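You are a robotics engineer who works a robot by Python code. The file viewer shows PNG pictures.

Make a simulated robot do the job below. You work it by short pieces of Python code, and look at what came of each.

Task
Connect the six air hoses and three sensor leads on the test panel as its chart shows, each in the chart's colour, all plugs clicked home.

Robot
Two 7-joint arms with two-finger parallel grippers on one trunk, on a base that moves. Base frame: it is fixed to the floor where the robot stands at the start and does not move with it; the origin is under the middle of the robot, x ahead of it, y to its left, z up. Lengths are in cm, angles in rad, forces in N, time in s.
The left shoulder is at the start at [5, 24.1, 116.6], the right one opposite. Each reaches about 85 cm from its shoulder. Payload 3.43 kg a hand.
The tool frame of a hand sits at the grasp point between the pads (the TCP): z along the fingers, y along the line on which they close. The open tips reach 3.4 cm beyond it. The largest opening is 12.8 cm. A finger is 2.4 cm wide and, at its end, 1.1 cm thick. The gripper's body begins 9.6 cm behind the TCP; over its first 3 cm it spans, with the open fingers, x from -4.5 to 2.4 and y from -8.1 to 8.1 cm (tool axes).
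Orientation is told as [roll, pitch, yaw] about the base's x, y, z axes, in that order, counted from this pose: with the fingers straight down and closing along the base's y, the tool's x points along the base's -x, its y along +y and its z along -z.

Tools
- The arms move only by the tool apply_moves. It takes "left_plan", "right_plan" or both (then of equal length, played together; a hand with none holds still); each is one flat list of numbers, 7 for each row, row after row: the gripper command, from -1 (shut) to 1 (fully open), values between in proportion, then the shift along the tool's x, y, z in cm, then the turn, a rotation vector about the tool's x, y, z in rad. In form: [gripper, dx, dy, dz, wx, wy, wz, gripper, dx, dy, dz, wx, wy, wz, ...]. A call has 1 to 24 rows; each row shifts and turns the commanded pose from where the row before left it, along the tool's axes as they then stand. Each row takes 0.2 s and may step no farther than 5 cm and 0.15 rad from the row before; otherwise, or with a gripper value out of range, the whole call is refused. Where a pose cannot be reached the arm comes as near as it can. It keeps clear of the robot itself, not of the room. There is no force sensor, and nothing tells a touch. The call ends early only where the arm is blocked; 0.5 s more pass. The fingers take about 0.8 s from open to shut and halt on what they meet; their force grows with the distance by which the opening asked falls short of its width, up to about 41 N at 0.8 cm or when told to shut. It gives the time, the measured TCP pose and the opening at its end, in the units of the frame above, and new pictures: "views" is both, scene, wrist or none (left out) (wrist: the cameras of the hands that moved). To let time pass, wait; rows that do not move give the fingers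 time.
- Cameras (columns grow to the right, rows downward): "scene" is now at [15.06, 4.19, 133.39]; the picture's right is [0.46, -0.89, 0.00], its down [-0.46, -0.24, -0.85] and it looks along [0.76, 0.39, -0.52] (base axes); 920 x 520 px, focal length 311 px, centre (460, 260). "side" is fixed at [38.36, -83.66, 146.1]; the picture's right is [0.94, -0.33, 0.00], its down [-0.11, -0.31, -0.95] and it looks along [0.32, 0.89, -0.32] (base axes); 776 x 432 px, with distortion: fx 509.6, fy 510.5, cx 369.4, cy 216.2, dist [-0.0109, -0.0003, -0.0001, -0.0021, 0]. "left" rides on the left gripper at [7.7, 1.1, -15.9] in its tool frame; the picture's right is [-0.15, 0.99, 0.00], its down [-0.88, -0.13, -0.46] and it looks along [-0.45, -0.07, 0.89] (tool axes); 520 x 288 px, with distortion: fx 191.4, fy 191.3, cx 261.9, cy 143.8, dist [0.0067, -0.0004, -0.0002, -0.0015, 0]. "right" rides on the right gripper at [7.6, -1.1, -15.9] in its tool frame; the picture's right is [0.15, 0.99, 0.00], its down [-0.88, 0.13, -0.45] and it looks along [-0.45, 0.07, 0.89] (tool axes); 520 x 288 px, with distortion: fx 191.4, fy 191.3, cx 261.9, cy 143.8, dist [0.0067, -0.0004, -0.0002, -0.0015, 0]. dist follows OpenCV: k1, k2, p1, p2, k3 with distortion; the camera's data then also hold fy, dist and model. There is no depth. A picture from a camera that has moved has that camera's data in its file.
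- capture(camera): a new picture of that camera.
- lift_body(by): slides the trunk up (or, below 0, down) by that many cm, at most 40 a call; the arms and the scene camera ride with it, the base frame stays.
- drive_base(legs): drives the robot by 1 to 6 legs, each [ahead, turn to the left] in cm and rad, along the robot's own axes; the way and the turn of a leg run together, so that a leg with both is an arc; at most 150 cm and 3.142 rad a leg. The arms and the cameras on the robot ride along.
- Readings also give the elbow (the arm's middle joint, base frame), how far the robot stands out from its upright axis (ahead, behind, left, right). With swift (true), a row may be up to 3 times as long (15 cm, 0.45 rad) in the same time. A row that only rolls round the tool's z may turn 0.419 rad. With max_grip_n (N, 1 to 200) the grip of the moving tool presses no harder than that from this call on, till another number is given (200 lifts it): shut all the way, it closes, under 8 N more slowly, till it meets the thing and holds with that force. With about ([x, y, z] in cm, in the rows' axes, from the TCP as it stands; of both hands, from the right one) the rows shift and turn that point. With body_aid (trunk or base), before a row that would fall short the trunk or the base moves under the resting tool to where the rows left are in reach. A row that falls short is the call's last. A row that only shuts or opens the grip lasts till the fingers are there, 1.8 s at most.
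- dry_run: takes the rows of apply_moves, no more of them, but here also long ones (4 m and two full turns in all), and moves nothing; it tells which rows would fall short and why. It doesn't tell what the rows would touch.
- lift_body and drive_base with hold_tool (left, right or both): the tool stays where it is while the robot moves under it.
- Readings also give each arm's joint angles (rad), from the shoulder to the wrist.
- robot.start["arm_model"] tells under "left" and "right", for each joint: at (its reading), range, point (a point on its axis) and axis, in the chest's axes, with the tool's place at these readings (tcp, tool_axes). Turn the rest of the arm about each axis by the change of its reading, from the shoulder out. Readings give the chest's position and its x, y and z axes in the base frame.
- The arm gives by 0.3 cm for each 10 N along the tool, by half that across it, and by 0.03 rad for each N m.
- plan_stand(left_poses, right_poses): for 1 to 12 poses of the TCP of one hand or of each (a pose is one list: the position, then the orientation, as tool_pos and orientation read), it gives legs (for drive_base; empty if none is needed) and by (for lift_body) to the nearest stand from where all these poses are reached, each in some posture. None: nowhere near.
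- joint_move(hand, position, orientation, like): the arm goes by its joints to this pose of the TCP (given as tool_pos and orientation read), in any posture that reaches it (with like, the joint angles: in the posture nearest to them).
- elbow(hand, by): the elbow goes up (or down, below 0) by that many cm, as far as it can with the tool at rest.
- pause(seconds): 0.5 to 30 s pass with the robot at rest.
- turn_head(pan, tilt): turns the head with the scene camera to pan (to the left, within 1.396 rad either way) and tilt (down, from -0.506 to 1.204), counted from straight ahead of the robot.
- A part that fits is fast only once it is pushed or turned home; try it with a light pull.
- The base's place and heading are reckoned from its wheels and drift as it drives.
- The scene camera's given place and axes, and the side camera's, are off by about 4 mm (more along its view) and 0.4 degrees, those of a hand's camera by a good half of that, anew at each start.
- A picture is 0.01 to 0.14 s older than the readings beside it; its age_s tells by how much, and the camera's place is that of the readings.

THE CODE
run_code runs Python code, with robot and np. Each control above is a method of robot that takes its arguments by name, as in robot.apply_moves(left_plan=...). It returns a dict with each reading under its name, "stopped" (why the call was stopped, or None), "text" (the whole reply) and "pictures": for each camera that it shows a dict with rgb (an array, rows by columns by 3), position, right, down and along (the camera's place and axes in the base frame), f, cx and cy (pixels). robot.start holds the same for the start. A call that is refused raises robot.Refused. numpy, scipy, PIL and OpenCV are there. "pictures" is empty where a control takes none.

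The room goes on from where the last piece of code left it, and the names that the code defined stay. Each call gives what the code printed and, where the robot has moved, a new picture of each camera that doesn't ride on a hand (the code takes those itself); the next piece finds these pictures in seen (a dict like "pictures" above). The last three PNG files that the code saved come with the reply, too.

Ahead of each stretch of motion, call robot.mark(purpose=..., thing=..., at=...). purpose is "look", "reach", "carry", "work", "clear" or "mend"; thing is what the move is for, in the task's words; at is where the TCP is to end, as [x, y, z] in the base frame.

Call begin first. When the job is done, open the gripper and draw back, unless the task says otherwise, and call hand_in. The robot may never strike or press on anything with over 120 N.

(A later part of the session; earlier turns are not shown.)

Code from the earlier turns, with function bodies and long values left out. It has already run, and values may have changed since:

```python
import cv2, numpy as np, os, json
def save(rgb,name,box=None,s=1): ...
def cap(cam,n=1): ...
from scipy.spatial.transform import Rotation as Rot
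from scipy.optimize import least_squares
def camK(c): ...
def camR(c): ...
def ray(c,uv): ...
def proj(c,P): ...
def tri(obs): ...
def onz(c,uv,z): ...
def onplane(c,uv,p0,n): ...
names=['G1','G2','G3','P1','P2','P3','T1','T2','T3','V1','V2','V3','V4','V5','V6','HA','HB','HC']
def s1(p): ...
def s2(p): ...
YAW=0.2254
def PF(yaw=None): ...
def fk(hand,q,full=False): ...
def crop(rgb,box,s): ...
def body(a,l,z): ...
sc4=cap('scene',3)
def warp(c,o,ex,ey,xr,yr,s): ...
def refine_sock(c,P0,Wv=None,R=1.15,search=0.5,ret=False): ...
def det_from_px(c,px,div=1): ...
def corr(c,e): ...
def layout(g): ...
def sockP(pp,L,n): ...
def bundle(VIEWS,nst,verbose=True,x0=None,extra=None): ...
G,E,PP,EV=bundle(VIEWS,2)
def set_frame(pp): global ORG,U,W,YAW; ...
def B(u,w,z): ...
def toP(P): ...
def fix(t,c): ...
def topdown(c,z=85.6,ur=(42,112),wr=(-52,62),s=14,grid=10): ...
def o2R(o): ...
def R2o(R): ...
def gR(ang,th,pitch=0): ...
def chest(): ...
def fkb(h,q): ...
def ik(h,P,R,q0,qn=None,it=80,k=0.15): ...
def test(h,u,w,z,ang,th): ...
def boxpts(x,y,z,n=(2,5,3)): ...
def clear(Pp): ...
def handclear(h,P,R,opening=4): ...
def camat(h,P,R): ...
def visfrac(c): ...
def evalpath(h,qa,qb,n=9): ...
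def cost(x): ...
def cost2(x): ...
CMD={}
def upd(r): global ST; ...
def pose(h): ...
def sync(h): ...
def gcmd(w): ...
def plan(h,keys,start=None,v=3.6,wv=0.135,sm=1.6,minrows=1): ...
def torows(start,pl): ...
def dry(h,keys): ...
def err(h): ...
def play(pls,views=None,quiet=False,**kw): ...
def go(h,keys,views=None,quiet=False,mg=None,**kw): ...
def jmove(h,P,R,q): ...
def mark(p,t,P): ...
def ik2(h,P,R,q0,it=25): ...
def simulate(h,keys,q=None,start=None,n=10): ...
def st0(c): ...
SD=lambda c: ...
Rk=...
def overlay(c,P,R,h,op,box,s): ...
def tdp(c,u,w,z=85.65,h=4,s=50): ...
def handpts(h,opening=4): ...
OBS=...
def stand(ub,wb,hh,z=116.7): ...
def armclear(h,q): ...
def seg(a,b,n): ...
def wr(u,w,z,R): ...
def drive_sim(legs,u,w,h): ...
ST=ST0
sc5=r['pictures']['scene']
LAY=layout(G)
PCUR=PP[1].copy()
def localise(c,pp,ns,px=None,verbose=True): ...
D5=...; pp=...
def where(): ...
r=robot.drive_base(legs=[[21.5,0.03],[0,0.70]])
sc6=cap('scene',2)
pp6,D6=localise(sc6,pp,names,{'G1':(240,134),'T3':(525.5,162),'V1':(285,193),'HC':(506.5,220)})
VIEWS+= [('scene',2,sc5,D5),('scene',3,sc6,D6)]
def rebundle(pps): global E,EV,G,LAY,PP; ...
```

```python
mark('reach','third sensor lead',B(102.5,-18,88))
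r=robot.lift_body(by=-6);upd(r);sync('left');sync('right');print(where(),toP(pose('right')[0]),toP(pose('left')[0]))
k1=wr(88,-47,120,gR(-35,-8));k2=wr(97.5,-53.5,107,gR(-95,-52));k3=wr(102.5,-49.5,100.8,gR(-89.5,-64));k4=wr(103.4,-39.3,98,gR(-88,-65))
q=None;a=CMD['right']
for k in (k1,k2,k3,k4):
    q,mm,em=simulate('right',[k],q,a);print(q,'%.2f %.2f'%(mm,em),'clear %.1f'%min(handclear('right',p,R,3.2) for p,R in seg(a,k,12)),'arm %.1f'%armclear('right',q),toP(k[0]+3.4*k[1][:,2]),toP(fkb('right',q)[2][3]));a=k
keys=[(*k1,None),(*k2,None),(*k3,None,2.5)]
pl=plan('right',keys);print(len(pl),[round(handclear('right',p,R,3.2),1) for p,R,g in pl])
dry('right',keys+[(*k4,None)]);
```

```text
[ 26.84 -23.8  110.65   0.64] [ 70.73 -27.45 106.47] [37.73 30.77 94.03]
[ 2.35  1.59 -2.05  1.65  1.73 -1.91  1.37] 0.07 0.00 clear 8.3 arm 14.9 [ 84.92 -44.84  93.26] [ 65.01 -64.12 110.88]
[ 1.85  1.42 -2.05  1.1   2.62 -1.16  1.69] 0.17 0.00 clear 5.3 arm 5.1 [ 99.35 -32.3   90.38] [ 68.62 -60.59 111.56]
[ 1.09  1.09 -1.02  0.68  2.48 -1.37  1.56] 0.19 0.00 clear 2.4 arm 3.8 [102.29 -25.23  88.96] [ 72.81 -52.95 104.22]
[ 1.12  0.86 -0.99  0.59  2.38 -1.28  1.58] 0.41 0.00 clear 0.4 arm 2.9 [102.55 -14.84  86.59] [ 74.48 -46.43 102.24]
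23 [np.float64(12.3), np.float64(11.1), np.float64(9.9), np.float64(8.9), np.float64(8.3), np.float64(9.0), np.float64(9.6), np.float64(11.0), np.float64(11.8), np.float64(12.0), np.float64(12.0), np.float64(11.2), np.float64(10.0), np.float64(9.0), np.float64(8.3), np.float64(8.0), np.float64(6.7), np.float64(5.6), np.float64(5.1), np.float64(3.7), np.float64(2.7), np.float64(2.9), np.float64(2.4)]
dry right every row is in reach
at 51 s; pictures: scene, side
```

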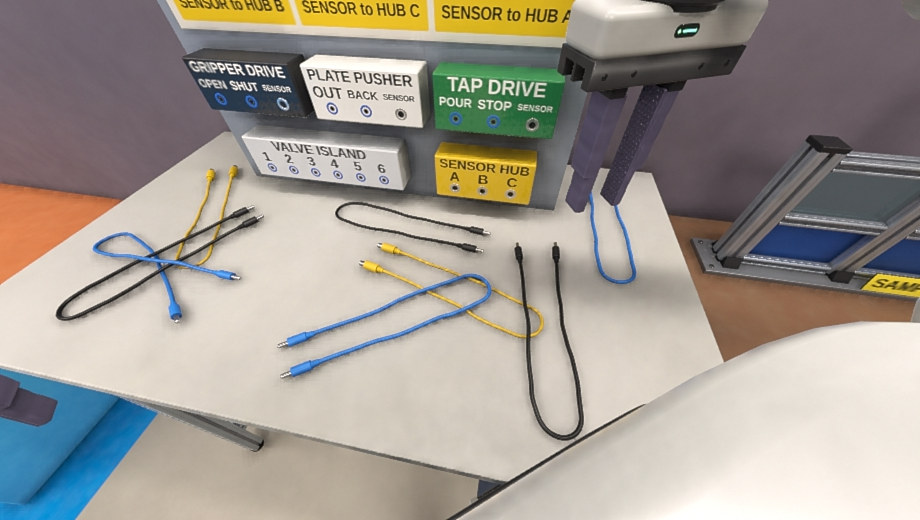

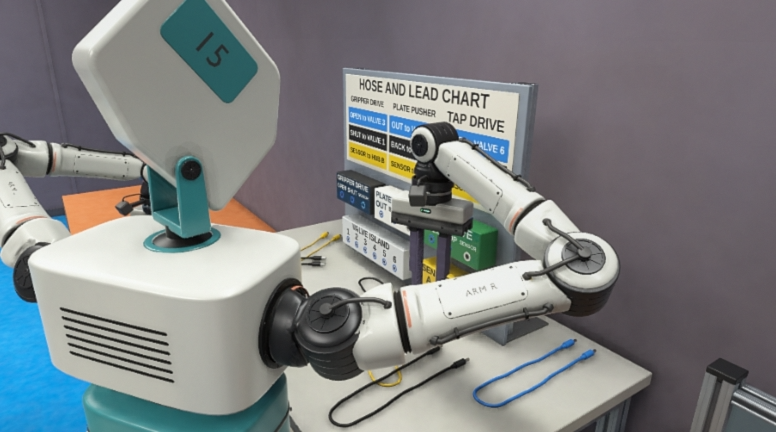

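```python
r=play({'right':pl})
Rk2=cap('right',2);save(Rk2['rgb'],'a.png',None,3)
save(np.hstack([topdown(c,85.7,ur=(88,113),wr=(-32,-2),s=28,grid=5) for c in (Rk2,)]),'b.png')
```

```text
right t=55.6 tcp [102.11 -28.18  90.54] err [-0.2   0.1   0.09] [-4. -3.  3.] w 3.3 q [ 1.36  1.13 -1.63  0.7   2.86 -1.3   1.45] chest z 110.46
at 56 s; pictures: scene, side, a.png, b.png
```

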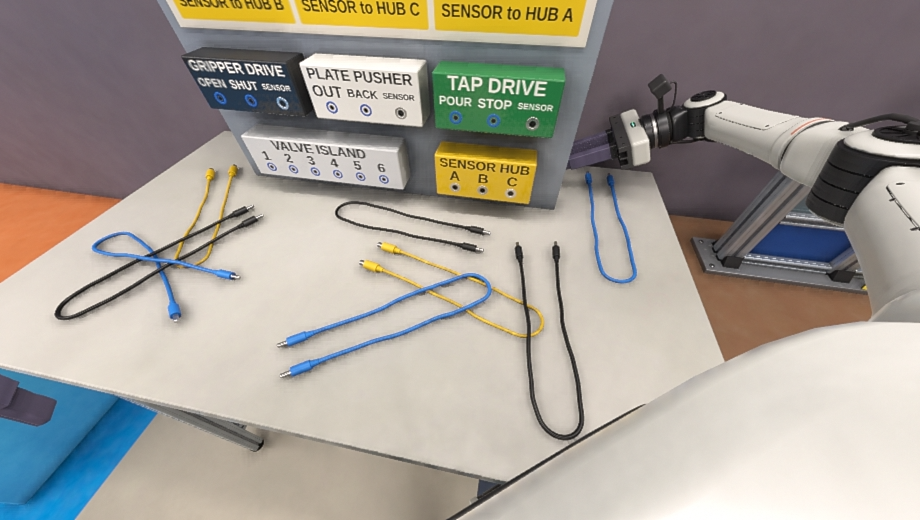

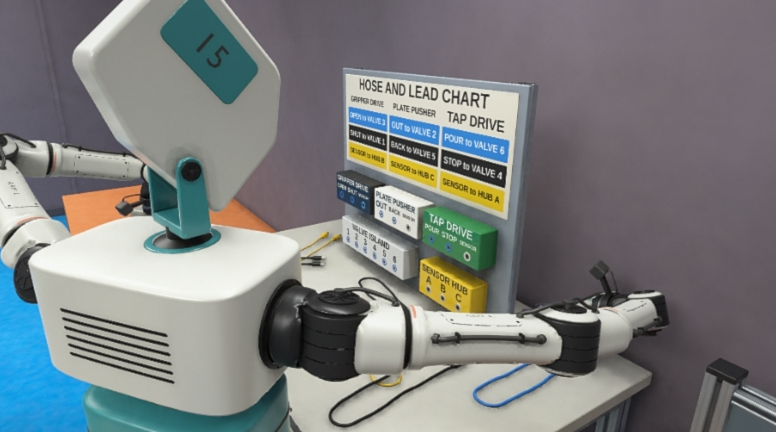

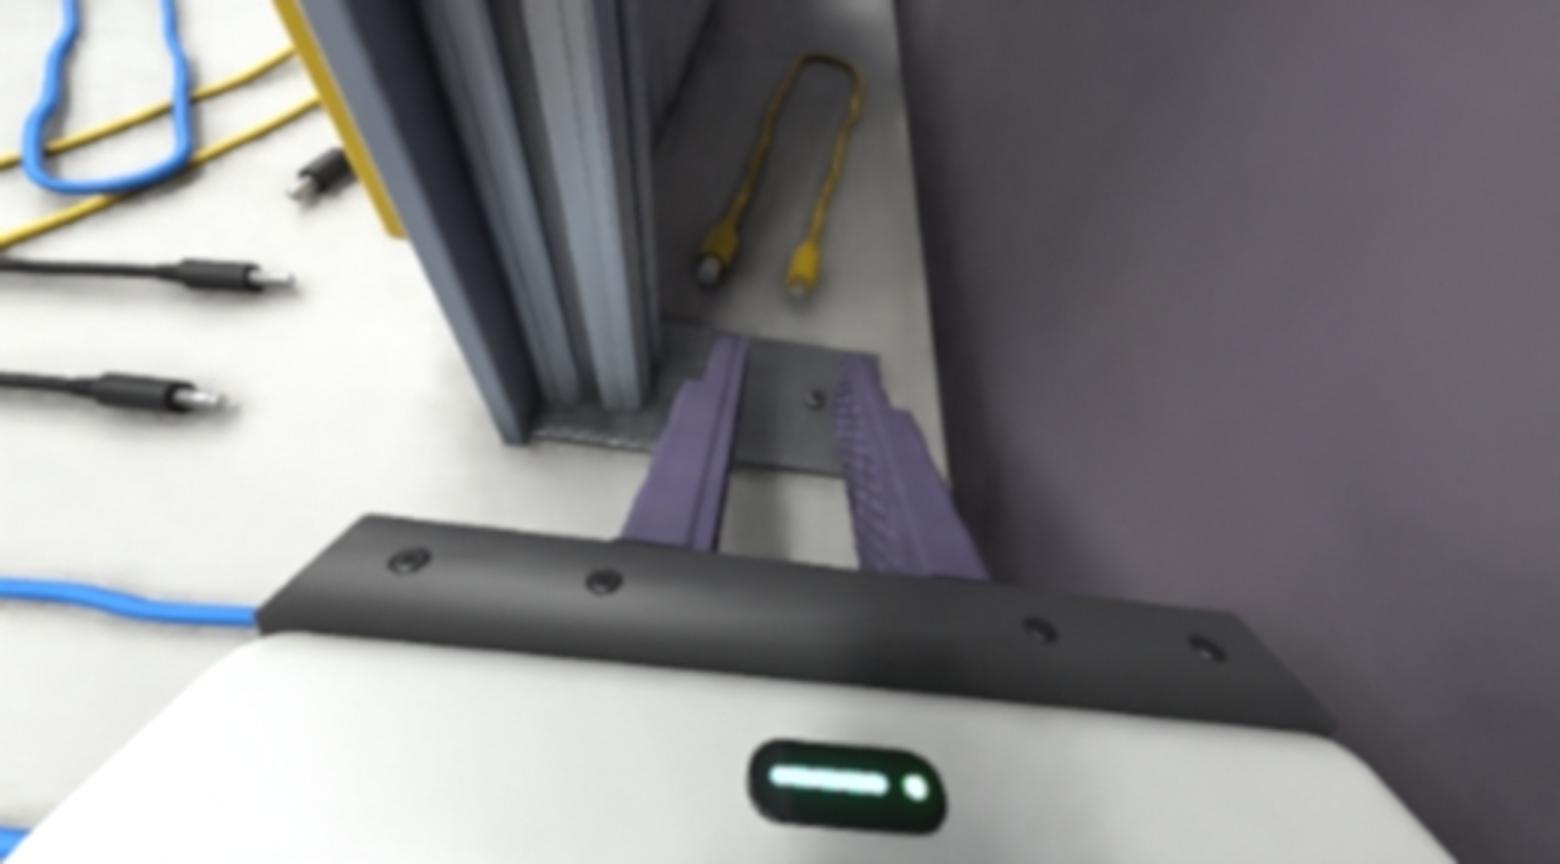

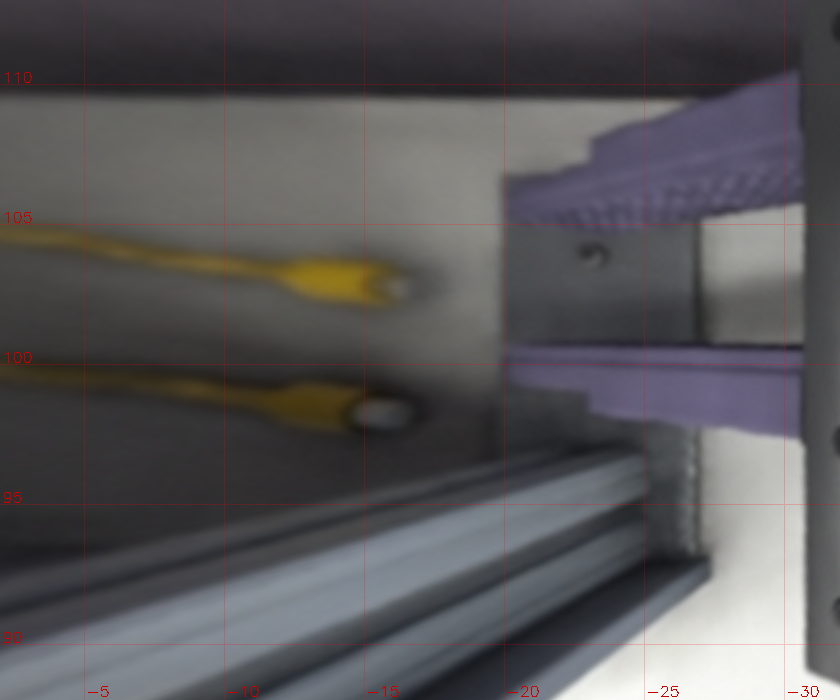

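```python
P,R=pose('right')
save(overlay(Rk2,P,R,'right',3.3,(190,60,340,200),9),'a.png')
def xfer(c,pa,pb):
    a=pb[2]-pa[2];Rz=Rot.from_rotvec([0,0,a]).as_matrix();c=dict(c)
    c['position']=Rz@(c['position']-np.r_[pa[:2],0])+np.r_[pb[:2],0]
    for k in ('right','down','along'): c[k]=Rz@c[k]
    return c
Rk1=xfer(Rk,PP[1],PP[3]);scn=fix('scene',seen['scene'])
for n,a,b in [('screw',(451,64),(814,398)),('footcorner',(371,33),(879,355)),('panel corner',(634,253),(501,442)),('plug tip',(388,146),(797,291)),('plug2 tip',(436,223),(708,271))]:
    Pq,e=tri([(Rk1,np.array(a)/3),(Rk2,np.array(b)/3)]);print(n,toP(Pq),e)
save(np.vstack([np.hstack([tdp(c,u,w,85.6) for c in (Rk2,scn,fix('scene',sc6),xfer(fix('scene',sc4),PP[1],PP[3]))]) for u,w in [(79.5,-27.6),(78.5,-21.3)]]),'b.png')
```

```text
screw [103.41 -24.61  87.15] [array([-2.2, -0.9]), array([-1.8,  1.5])]
footcorner [105.93 -22.07  87.61] [array([-2.1, -1.7]), array([-2.1,  0.6])]
panel corner [ 91.86 -27.13  84.97] [array([-1.2,  0.4]), array([-0.6,  1.9])]
plug tip [102.28 -17.83  86.68] [array([-2.8, -1.5]), array([-2.5,  1.3])]
plug2 tip [ 98.04 -17.07  86.39] [array([-2.6, -0.8]), array([-2.1,  1.7])]
at 56 s; pictures: a.png, b.png
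```

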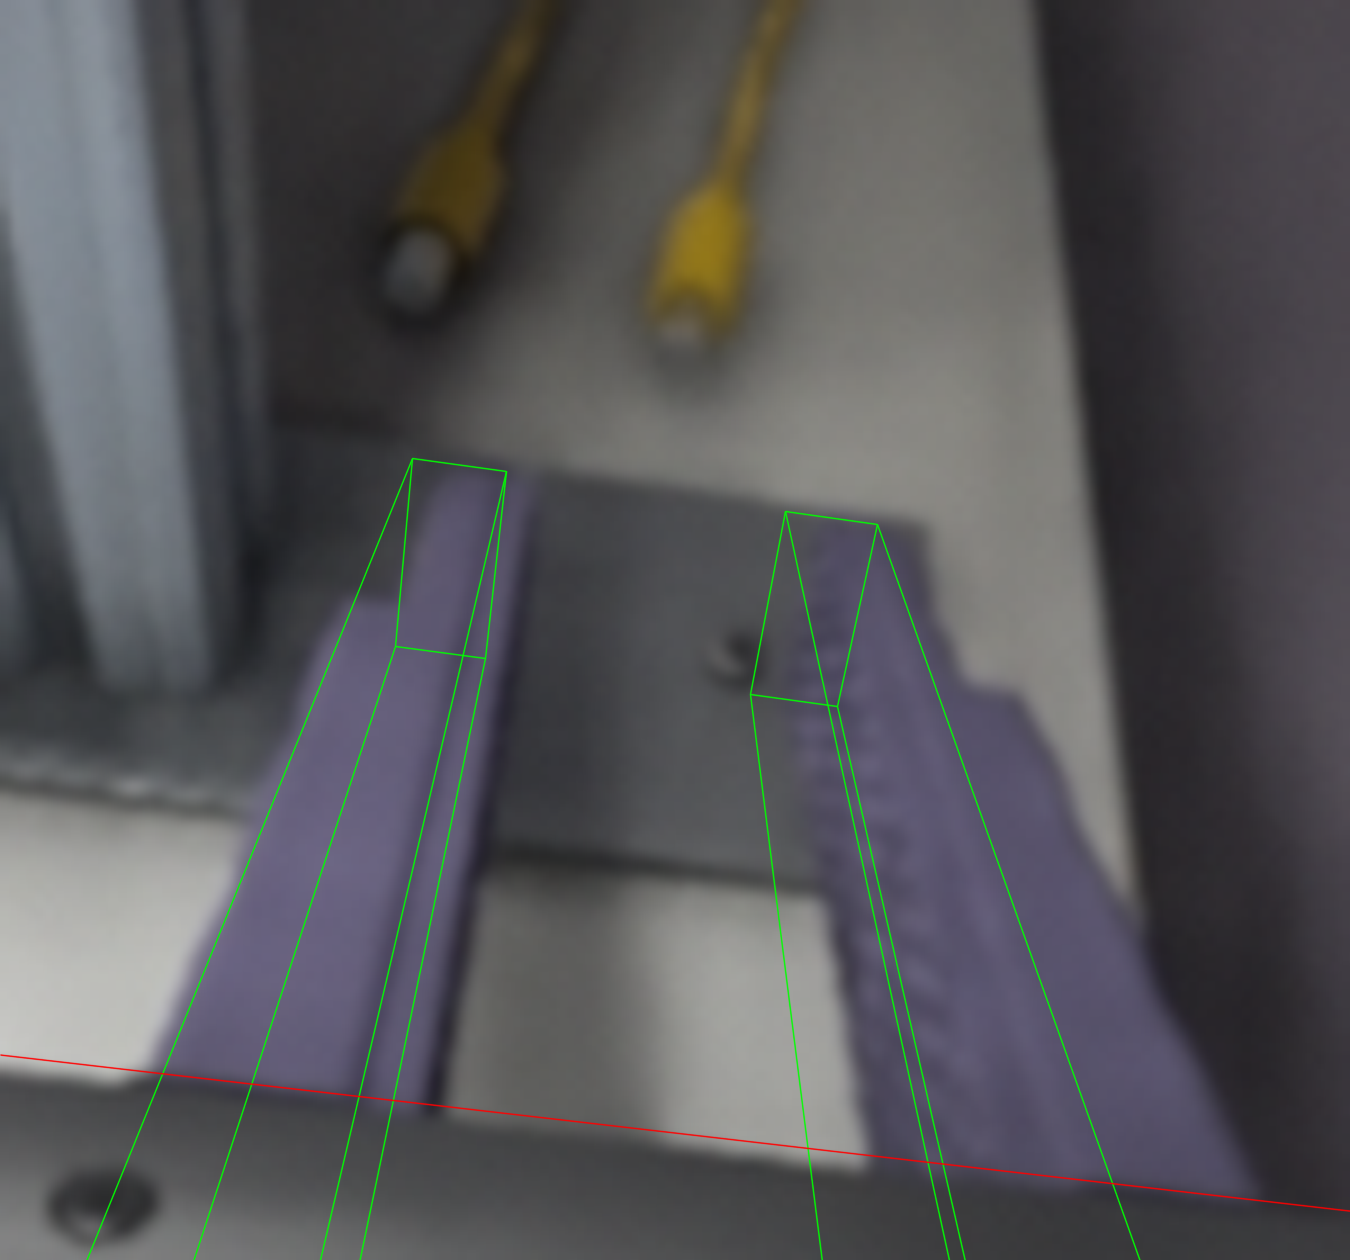

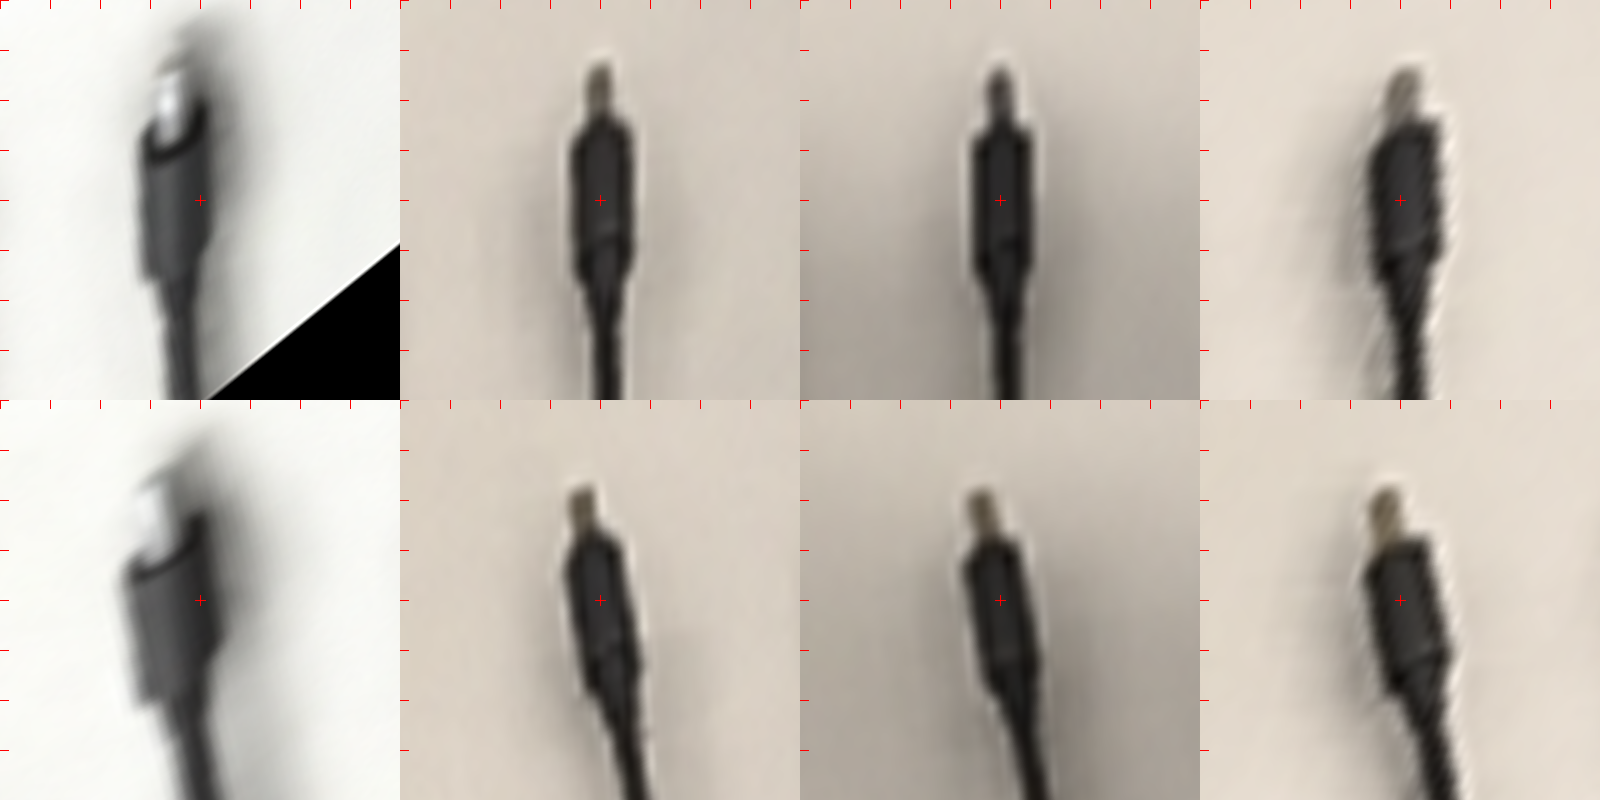

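```python
E[3]=[-0.25,0,0,0,-0.007,0]
c=fix('right',Rk2);print(proj(c,P+R@[1.2,-1.65,3.4])-proj(Rk2,P+R@[1.2,-1.65,3.4]))
c1=fix('right',Rk1)
for n,a,b in [('screw',(451,64),(814,398)),('footcorner',(371,33),(879,355)),('plug tip',(388,146),(797,291)),('plug2 tip',(436,223),(708,271))]:
    Pq,e=tri([(c1,np.array(a)/3),(c,np.array(b)/3)]);print(n,toP(Pq),e)
for n,p,z in [('post back-right',(642,408),85.4),('plate corner back',(527,444),85),('plate corner front',(501,442),85),('body front centre',((190+688/9)*3,(60+315/9)*3),85.75),('foot edge',(879,355),85.4)]: print(n,toP(onz(c,np.array(p)/3,z)))
save(np.hstack([tdp(c,102.5,-15,85.75),tdp(c1,102.5,-15,85.75),tdp(c,79.5,-27.6,85.6)]),'a.png')
```

```text
[3.74 0.02]
screw [103.13 -25.25  88.23] [array([0.8, 0.3]), array([ 0.6, -0.6])]
footcorner [106.08 -21.17  86.89] [array([0.9, 0.6]), array([ 0.8, -0.3])]
plug tip [102.18 -17.7   86.8 ] [array([0.1, 0.1]), array([ 0.1, -0.1])]
plug2 tip [ 97.97 -17.56  87.08] [array([0.1, 0. ]), array([ 0.1, -0.1])]
post back-right [ 96.37 -24.71  85.4 ]
plate corner back [ 92.4  -26.89  85.  ]
plate corner front [ 91.43 -26.95  85.  ]
body front centre [102.33 -15.94  85.75]
foot edge [106.4  -19.72  85.4 ]
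at 56 s; pictures: a.png
```

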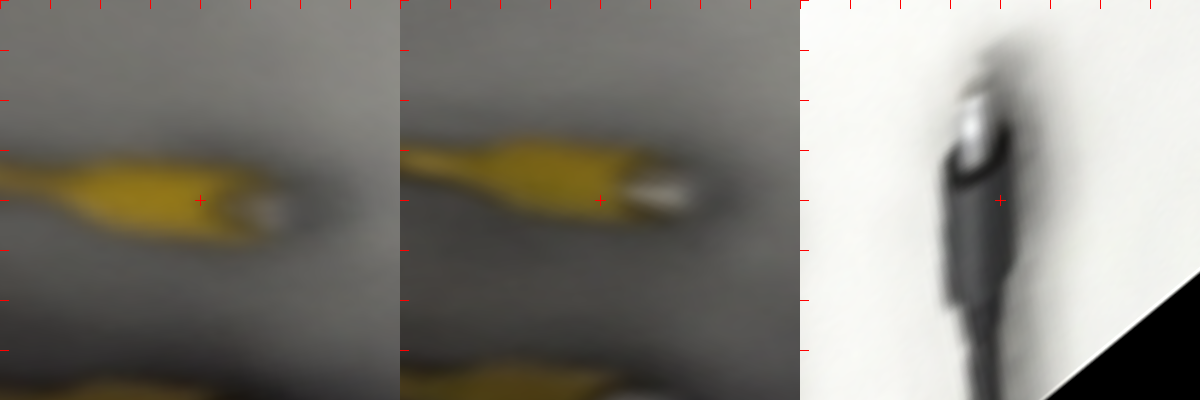

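```python
OBS[0]=((91.5,92.7),(-27.1,38.3),(80,141));OBS[1]=((92.7,96.4),(-25.0,-21.9),(80,141))
def tp(u,w,z,R): return (B(u,w,z)-3.4*R[:,2],R)
Rg=gR(-89,-68)
ka=tp(102.9,-18.5,87.3,Rg);kb=tp(102.9,-14.7,86.28,Rg)
keys=[(*ka,gcmd(3.7),2.0),(*kb,None,1.2)]
pl=plan('right',keys);print([round(float(handclear('right',p,R,3.7)),1) for p,R,g in pl])
d=dry('right',keys)
if 'every row' in d['text']:
    r=play({'right':pl})
    Rk3=fix('right',cap('right',2));P,R=pose('right')
    save(Rk3['rgb'],'a.png',None,3);save(overlay(Rk3,P,R,'right',ST['right_width'],(200,70,330,170),9),'b.png')
```

```text
[2.3, 2.2, 2.0, 1.8, 1.7, 1.6, 1.6, 1.3, 1.0]
dry right every row is in reach
right t=58.0 tcp [102.92 -17.81  87.58] err [-0.04  0.04  0.03] [ 3. -1. -0.] w 3.69 q [ 1.12  0.84 -1.05  0.53  2.49 -1.27  1.51] chest z 110.57
at 58 s; pictures: scene, side, a.png, b.png
```

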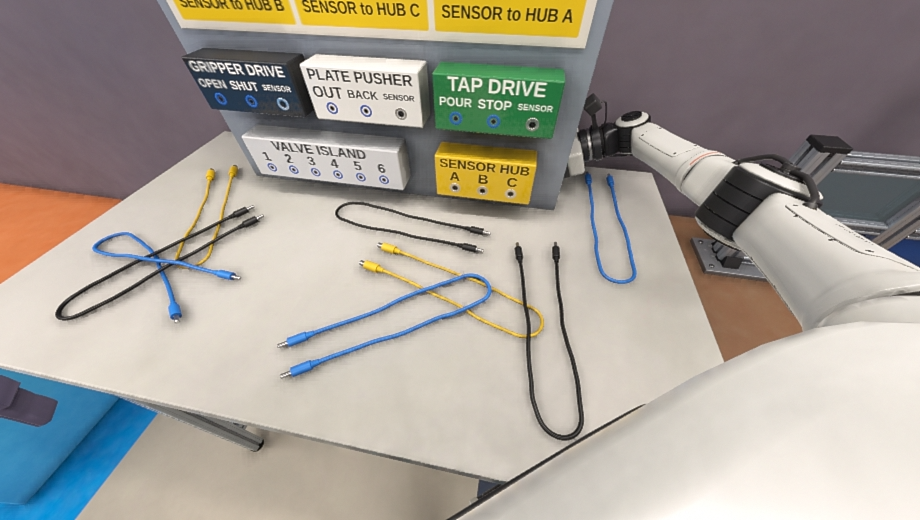

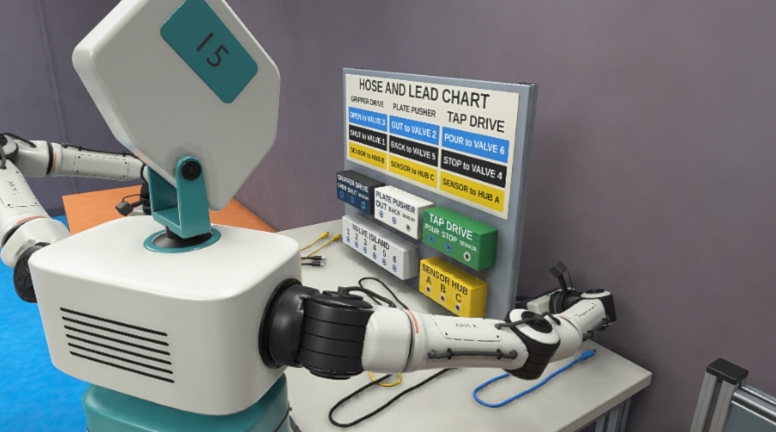

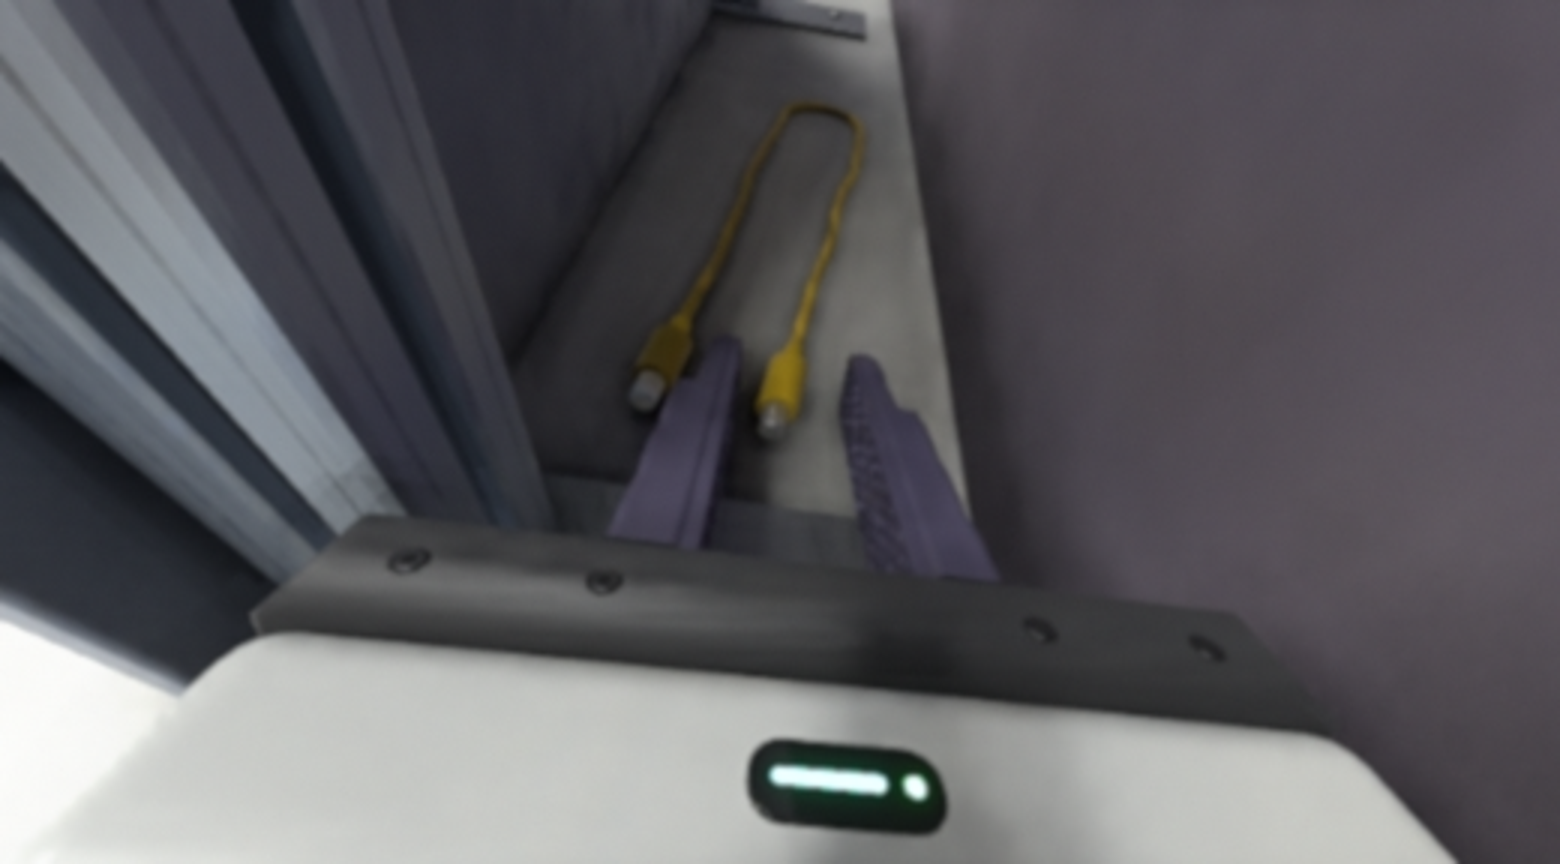

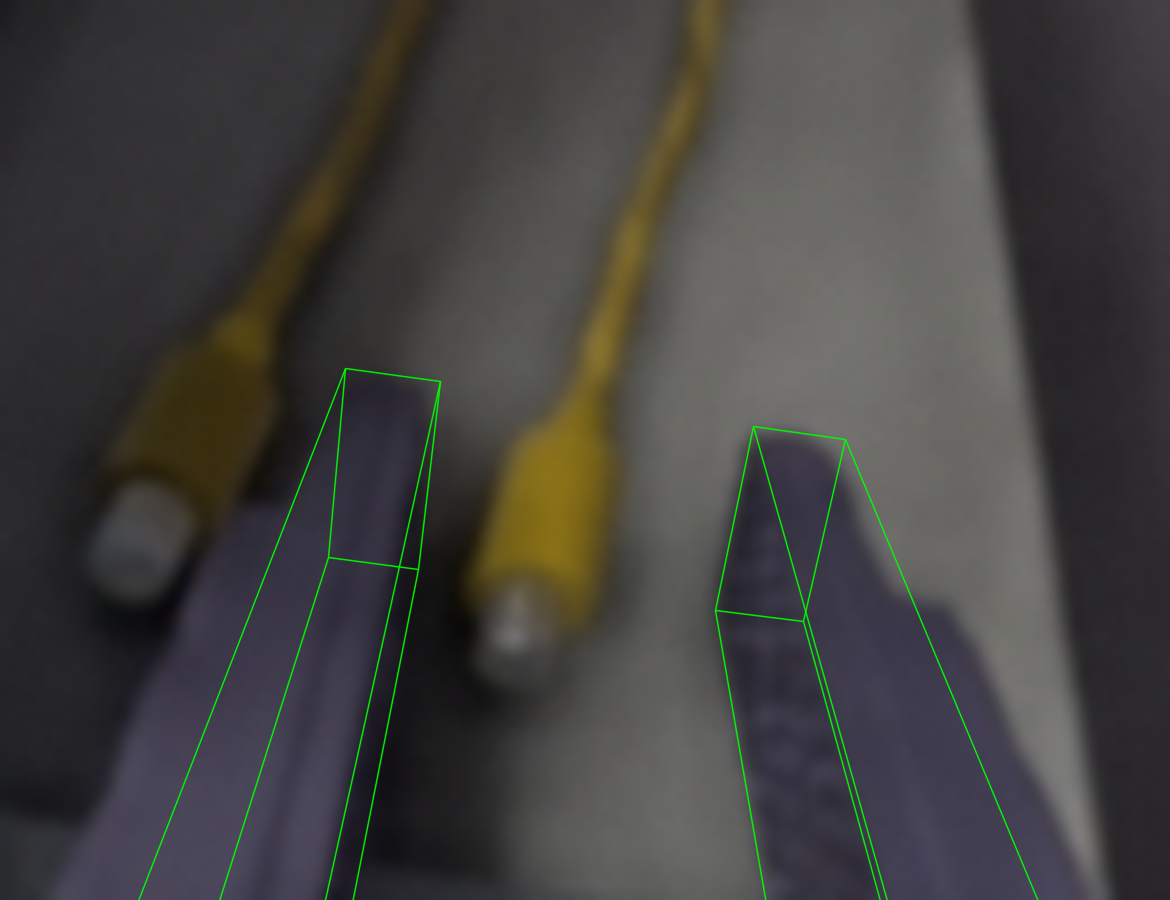

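```python
def grip(h,g,rows=1,**kw):
    P,R=CMD[h];return play({h:[(P,R,g)]*rows},**kw)
r=grip('right',-1)
Rk4=fix('right',cap('right',1));P,R=pose('right')
save(overlay(Rk4,P,R,'right',ST['right_width'],(200,70,330,170),9),'b.png')
```

```text
right t=58.6 tcp [102.93 -17.81  87.58] err [-0.03  0.04  0.03] [ 3. -1. -0.] w 1.38 q [ 1.12  0.84 -1.05  0.53  2.49 -1.27  1.51] chest z 110.57
at 59 s; pictures: scene, side, b.png
```

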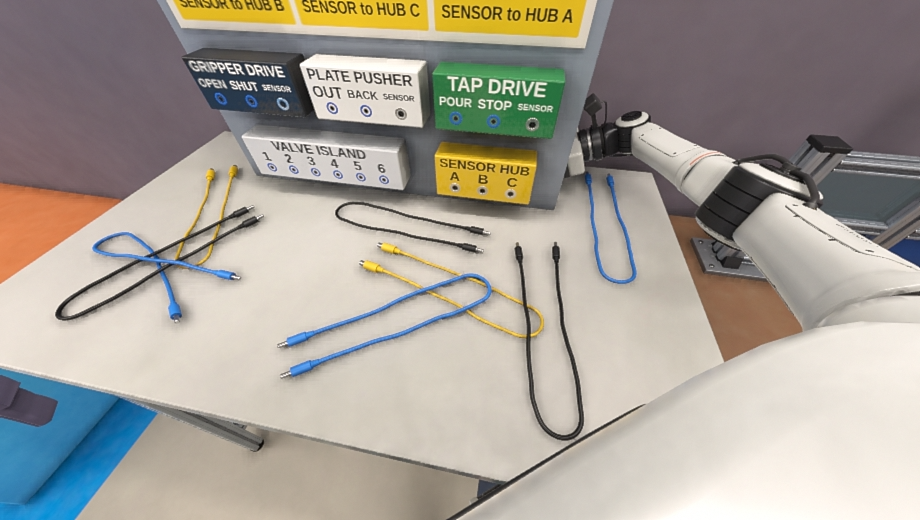

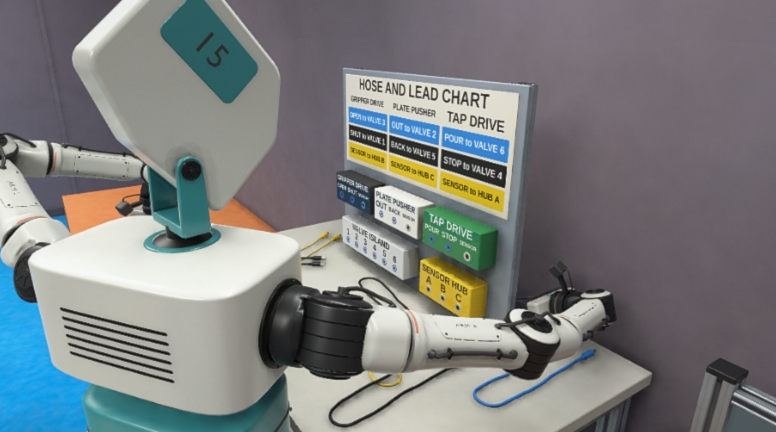

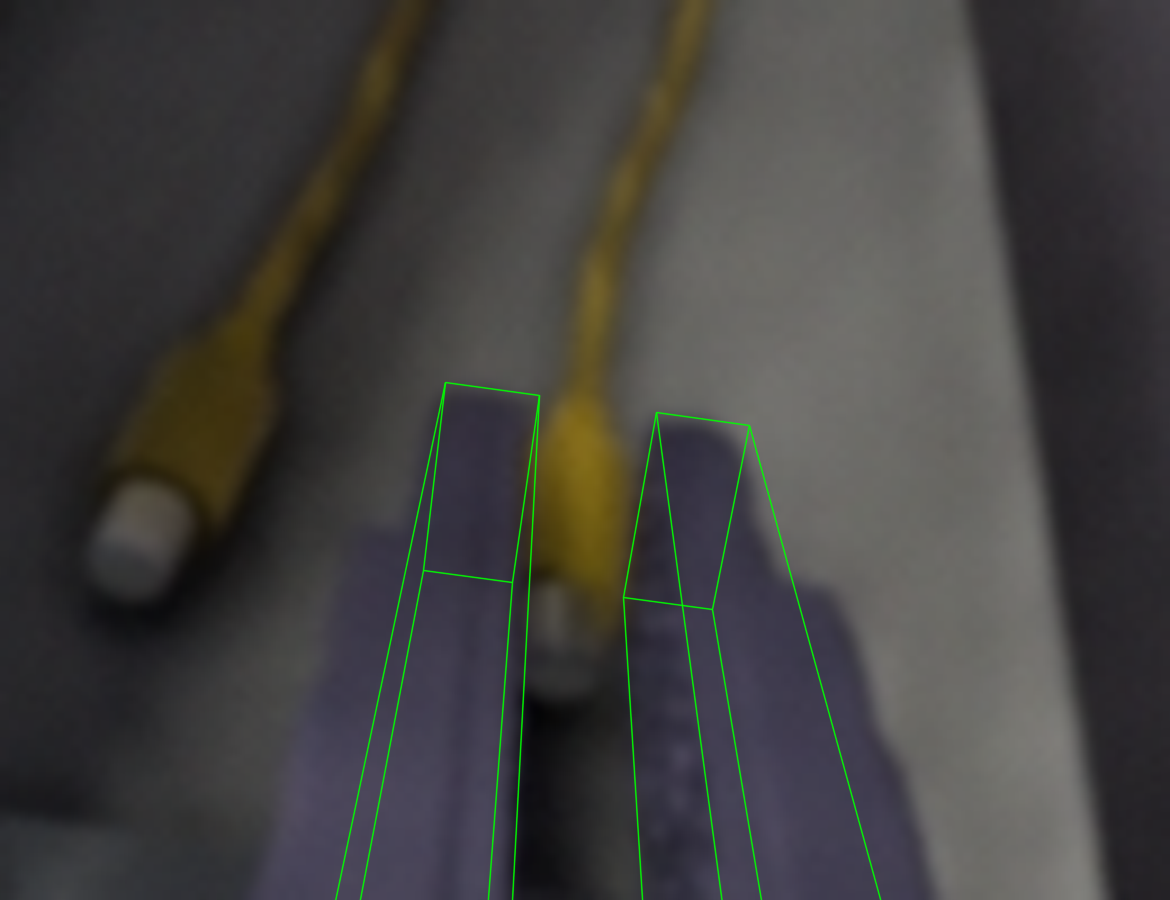

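```python
k5=tp(92,-39,99,gR(-90,-55));k6=tp(80,-44,108,gR(-85,-52))
keys=[(*tp(102.9,-17.5,88.3,Rg),None,1.5),(*k3,None,2.5),(*tp(100,-32,92,gR(-93,-58)),None,3),(*k5,None),(*k6,None)]
pl=plan('right',keys);print([round(float(handclear('right',p,R,1.4)),1) for p,R,g in pl]);print(simulate('right',keys))
d=dry('right',keys)
if 'every row' in d['text']:
    mark('carry','third sensor lead',B(70,-45,88))
    r=play({'right':pl})
    c=cap('right',1);save(c['rgb'],'a.png',None,3)
```

```text
[1.4, 1.6, 1.7, 1.8, 2.1, 2.4, 3.2, 4.2, 3.5, 4.7, 5.5, 6.3, 7.3, 8.5, 10.3, 12.4, 14.3, 15.1]
(array([ 1.46,  1.96, -1.06,  1.54,  2.51, -1.7 ,  1.98]), np.float64(0.2828530522228614), np.float64(8.961975783626895e-14))
dry right every row is in reach
right t=62.7 tcp [ 80.2  -46.64 110.1 ] err [-0.03  0.03  0.01] [ 4.  7. -1.] w 1.37 q [ 1.1   2.06 -0.94  1.54  2.69 -1.61  1.81] chest z 110.57
at 63 s; pictures: scene, side, a.png
```

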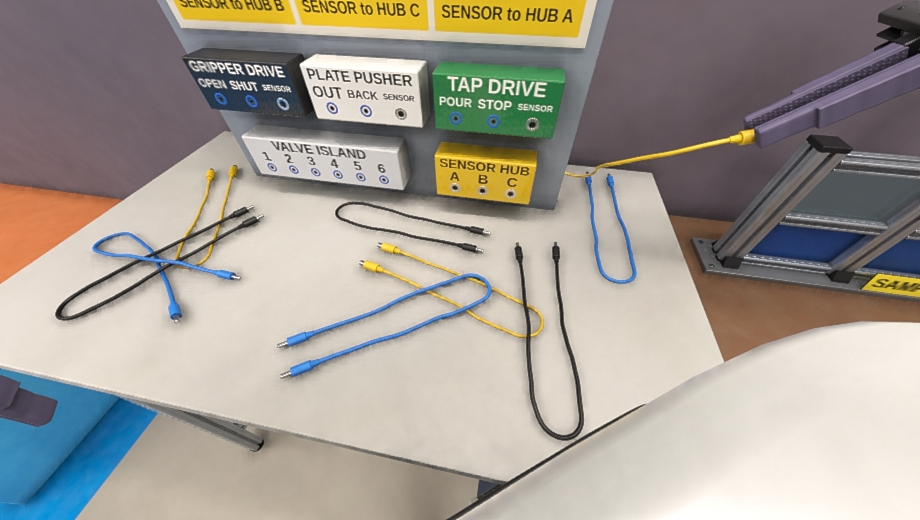

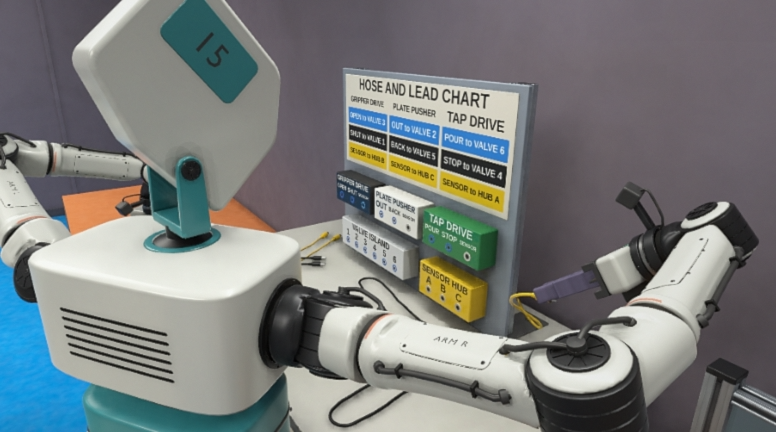

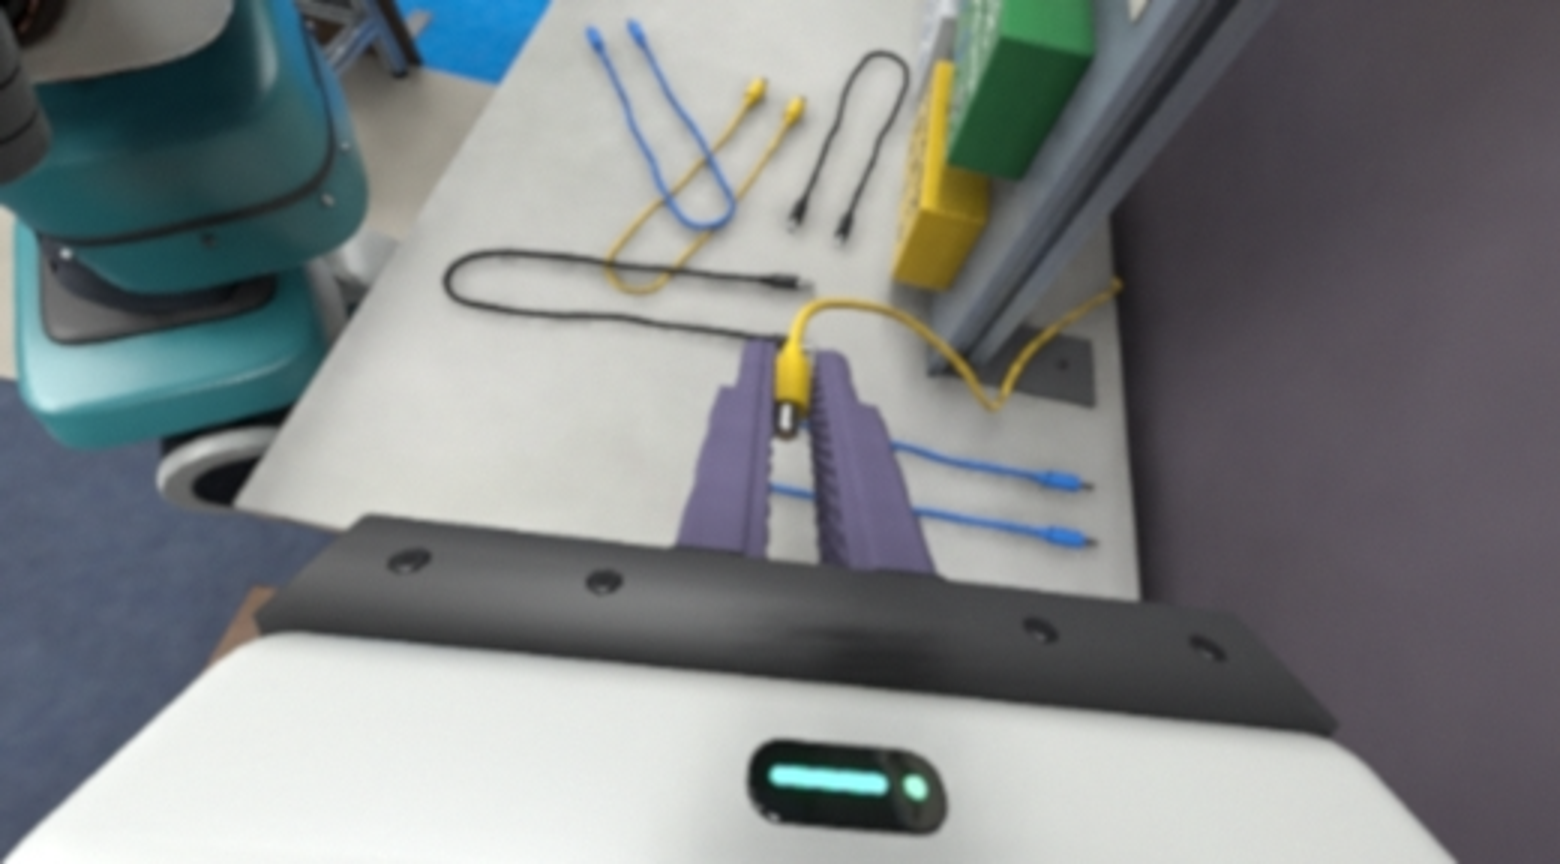

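```python
k7=tp(70,-48,127,gR(-80,-62))
keys=[(*k7,None,3)]
pl=plan('right',keys);print(simulate('right',keys))
d=dry('right',keys)
if 'every row' in d['text']:
    r=play({'right':pl})
    c=cap('right',1);save(c['rgb'],'a.png',None,3)
```

```text
(array([ 1.19,  1.93, -0.29,  1.26,  2.79, -2.01,  2.39]), np.float64(0.0), np.float64(2.5794193468612043))
dry right right hand would fall short: row 1 (row 1: joint 5, 6 at its end (1 is at the shoulder); short by 1.0 cm and 0.017 rad; another posture of the arm reaches the last pose; with body_aid the robot looks for a place from which the rows are in reach)
at 67 s; pictures: scene, side
```

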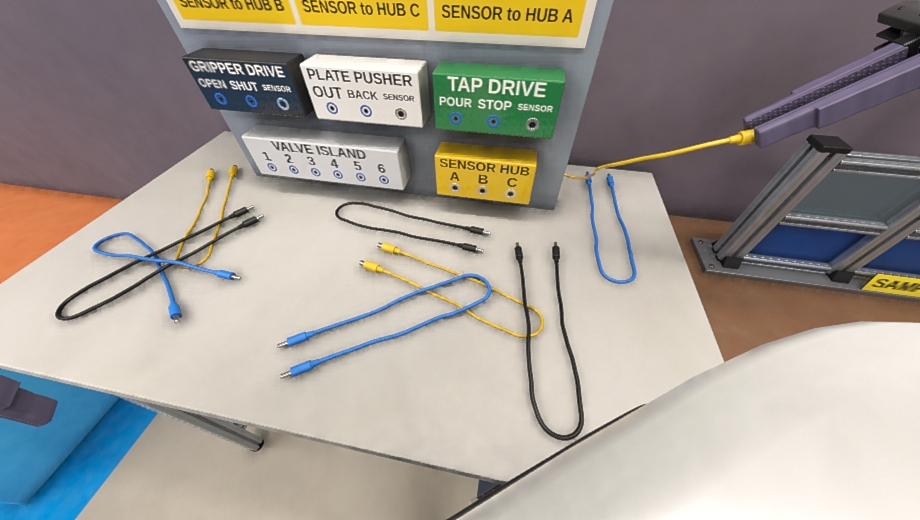

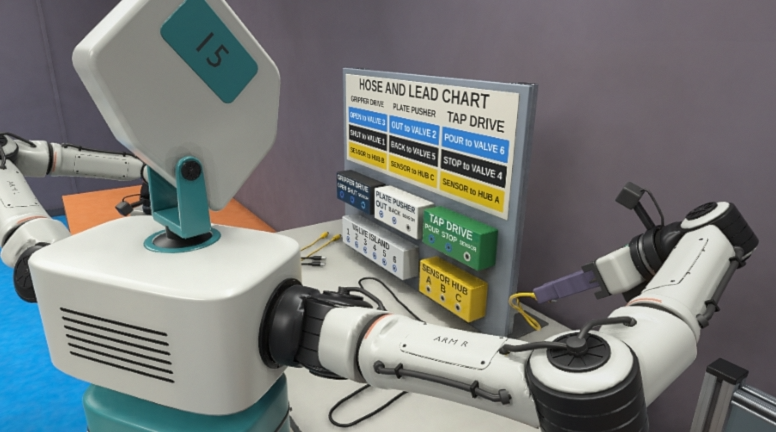

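```python
out=[]
for u,w,z in ((68,-42,128),(64,-40,126),(72,-40,132)):
  for ang in (-90,-110,-130):
    for th in (-50,-65,-80):
      for roll in (0,-30,30):
        R=gR(ang,th)@Rot.from_rotvec([0,0,np.radians(roll)]).as_matrix();k=tp(u,w,z,R)
        q,mm,em=simulate('right',[k],n=6);out.append((-mm,em,u,w,z,ang,th,roll,*q))
out.sort()
for a in out[:14]: print(np.array(a))
c=cap('right',1);save(crop(c['rgb'],(280,60,420,180),8),'a.png')
```

```text
[  -0.26    0.     72.    -40.    132.   -130.    -50.    -30.      0.92    2.25    0.14    1.67    2.45   -1.64    2.65]
[  -0.25    0.     68.    -42.    128.   -130.    -50.    -30.      1.2     2.26   -0.03    1.84    2.48   -1.68    2.68]
[  -0.24    0.     72.    -40.    132.   -110.    -50.    -30.      0.82    2.13    0.17    1.49    2.57   -1.76    2.33]
[  -0.24    0.     72.    -40.    132.   -130.    -65.    -30.      1.29    2.2    -0.12    1.88    2.4    -1.43    2.67]
[  -0.24    0.     68.    -42.    128.   -130.    -65.    -30.      1.59    2.23   -0.26    2.01    2.42   -1.52    2.71]
[  -0.23    0.     64.    -40.    126.   -110.    -50.    -30.      1.32    2.12   -0.09    1.86    2.62   -1.75    2.53]
[  -0.23    0.     72.    -40.    132.   -130.    -80.    -30.      1.7     2.2    -0.44    2.08    2.33   -1.22    2.68]
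[  -0.23    0.     68.    -42.    128.   -110.    -50.    -30.      1.17    2.14   -0.08    1.68    2.59   -1.78    2.38]
[  -0.23    0.     68.    -42.    128.   -130.    -80.    -30.      2.      2.26   -0.55    2.18    2.36   -1.36    2.71]
[  -0.23    0.     72.    -40.    132.   -110.    -65.    -30.      1.29    1.95   -0.11    1.67    2.47   -1.63    2.44]
[  -0.22    0.     68.    -42.    128.   -110.    -65.    -30.      1.65    2.06   -0.41    1.82    2.54   -1.65    2.44]
[  -0.22    0.     64.    -40.    126.   -110.    -65.    -30.      1.81    2.08   -0.45    1.99    2.57   -1.64    2.57]
[  -0.22    0.     64.    -40.    126.   -130.    -50.    -30.      1.3     2.3    -0.01    1.98    2.55   -1.66    2.78]
[  -0.22    0.     72.    -40.    132.   -110.    -50.      0.      0.84    2.21    0.06    1.49    2.65   -1.72    2.78]
at 67 s; pictures: a.png
```

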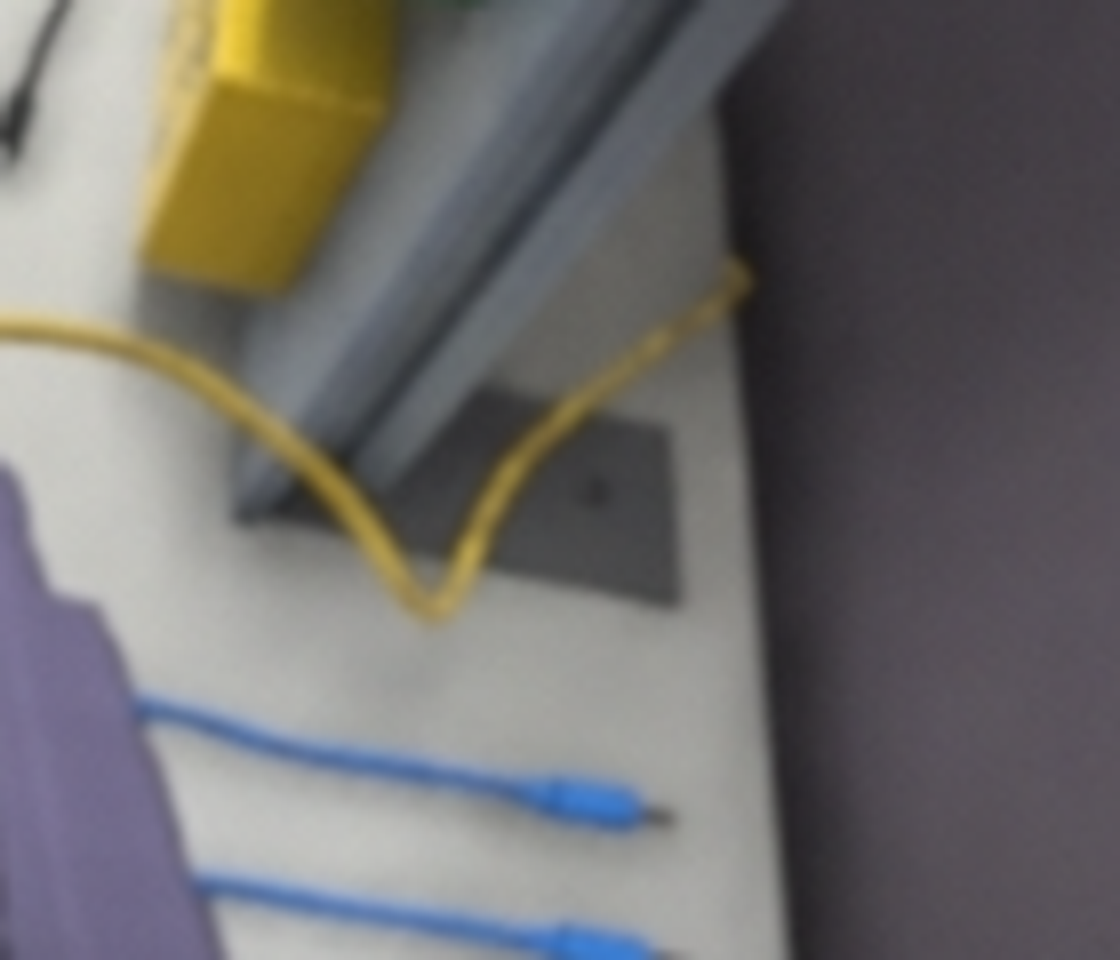

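```python
R7=gR(-108,-55)@Rot.from_rotvec([0,0,np.radians(-28)]).as_matrix()
k7=tp(72,-42,126,R7)
keys=[(*k7,None,2)]
d=dry('right',keys)
if 'every row' in d['text']:
    r=go('right',keys,wv=.08)
    c=cap('right',1);save(c['rgb'],'a.png',None,3)
```

```text
dry right every row is in reach
right t=70.1 tcp [ 71.   -44.74 127.89] err [-0.14 -0.09 -0.06] [ 3.  8. -2.] w 1.37 q [ 1.27  2.16 -0.36  1.7   2.62 -1.64  2.21] chest z 110.62
at 70 s; pictures: scene, side, a.png
```

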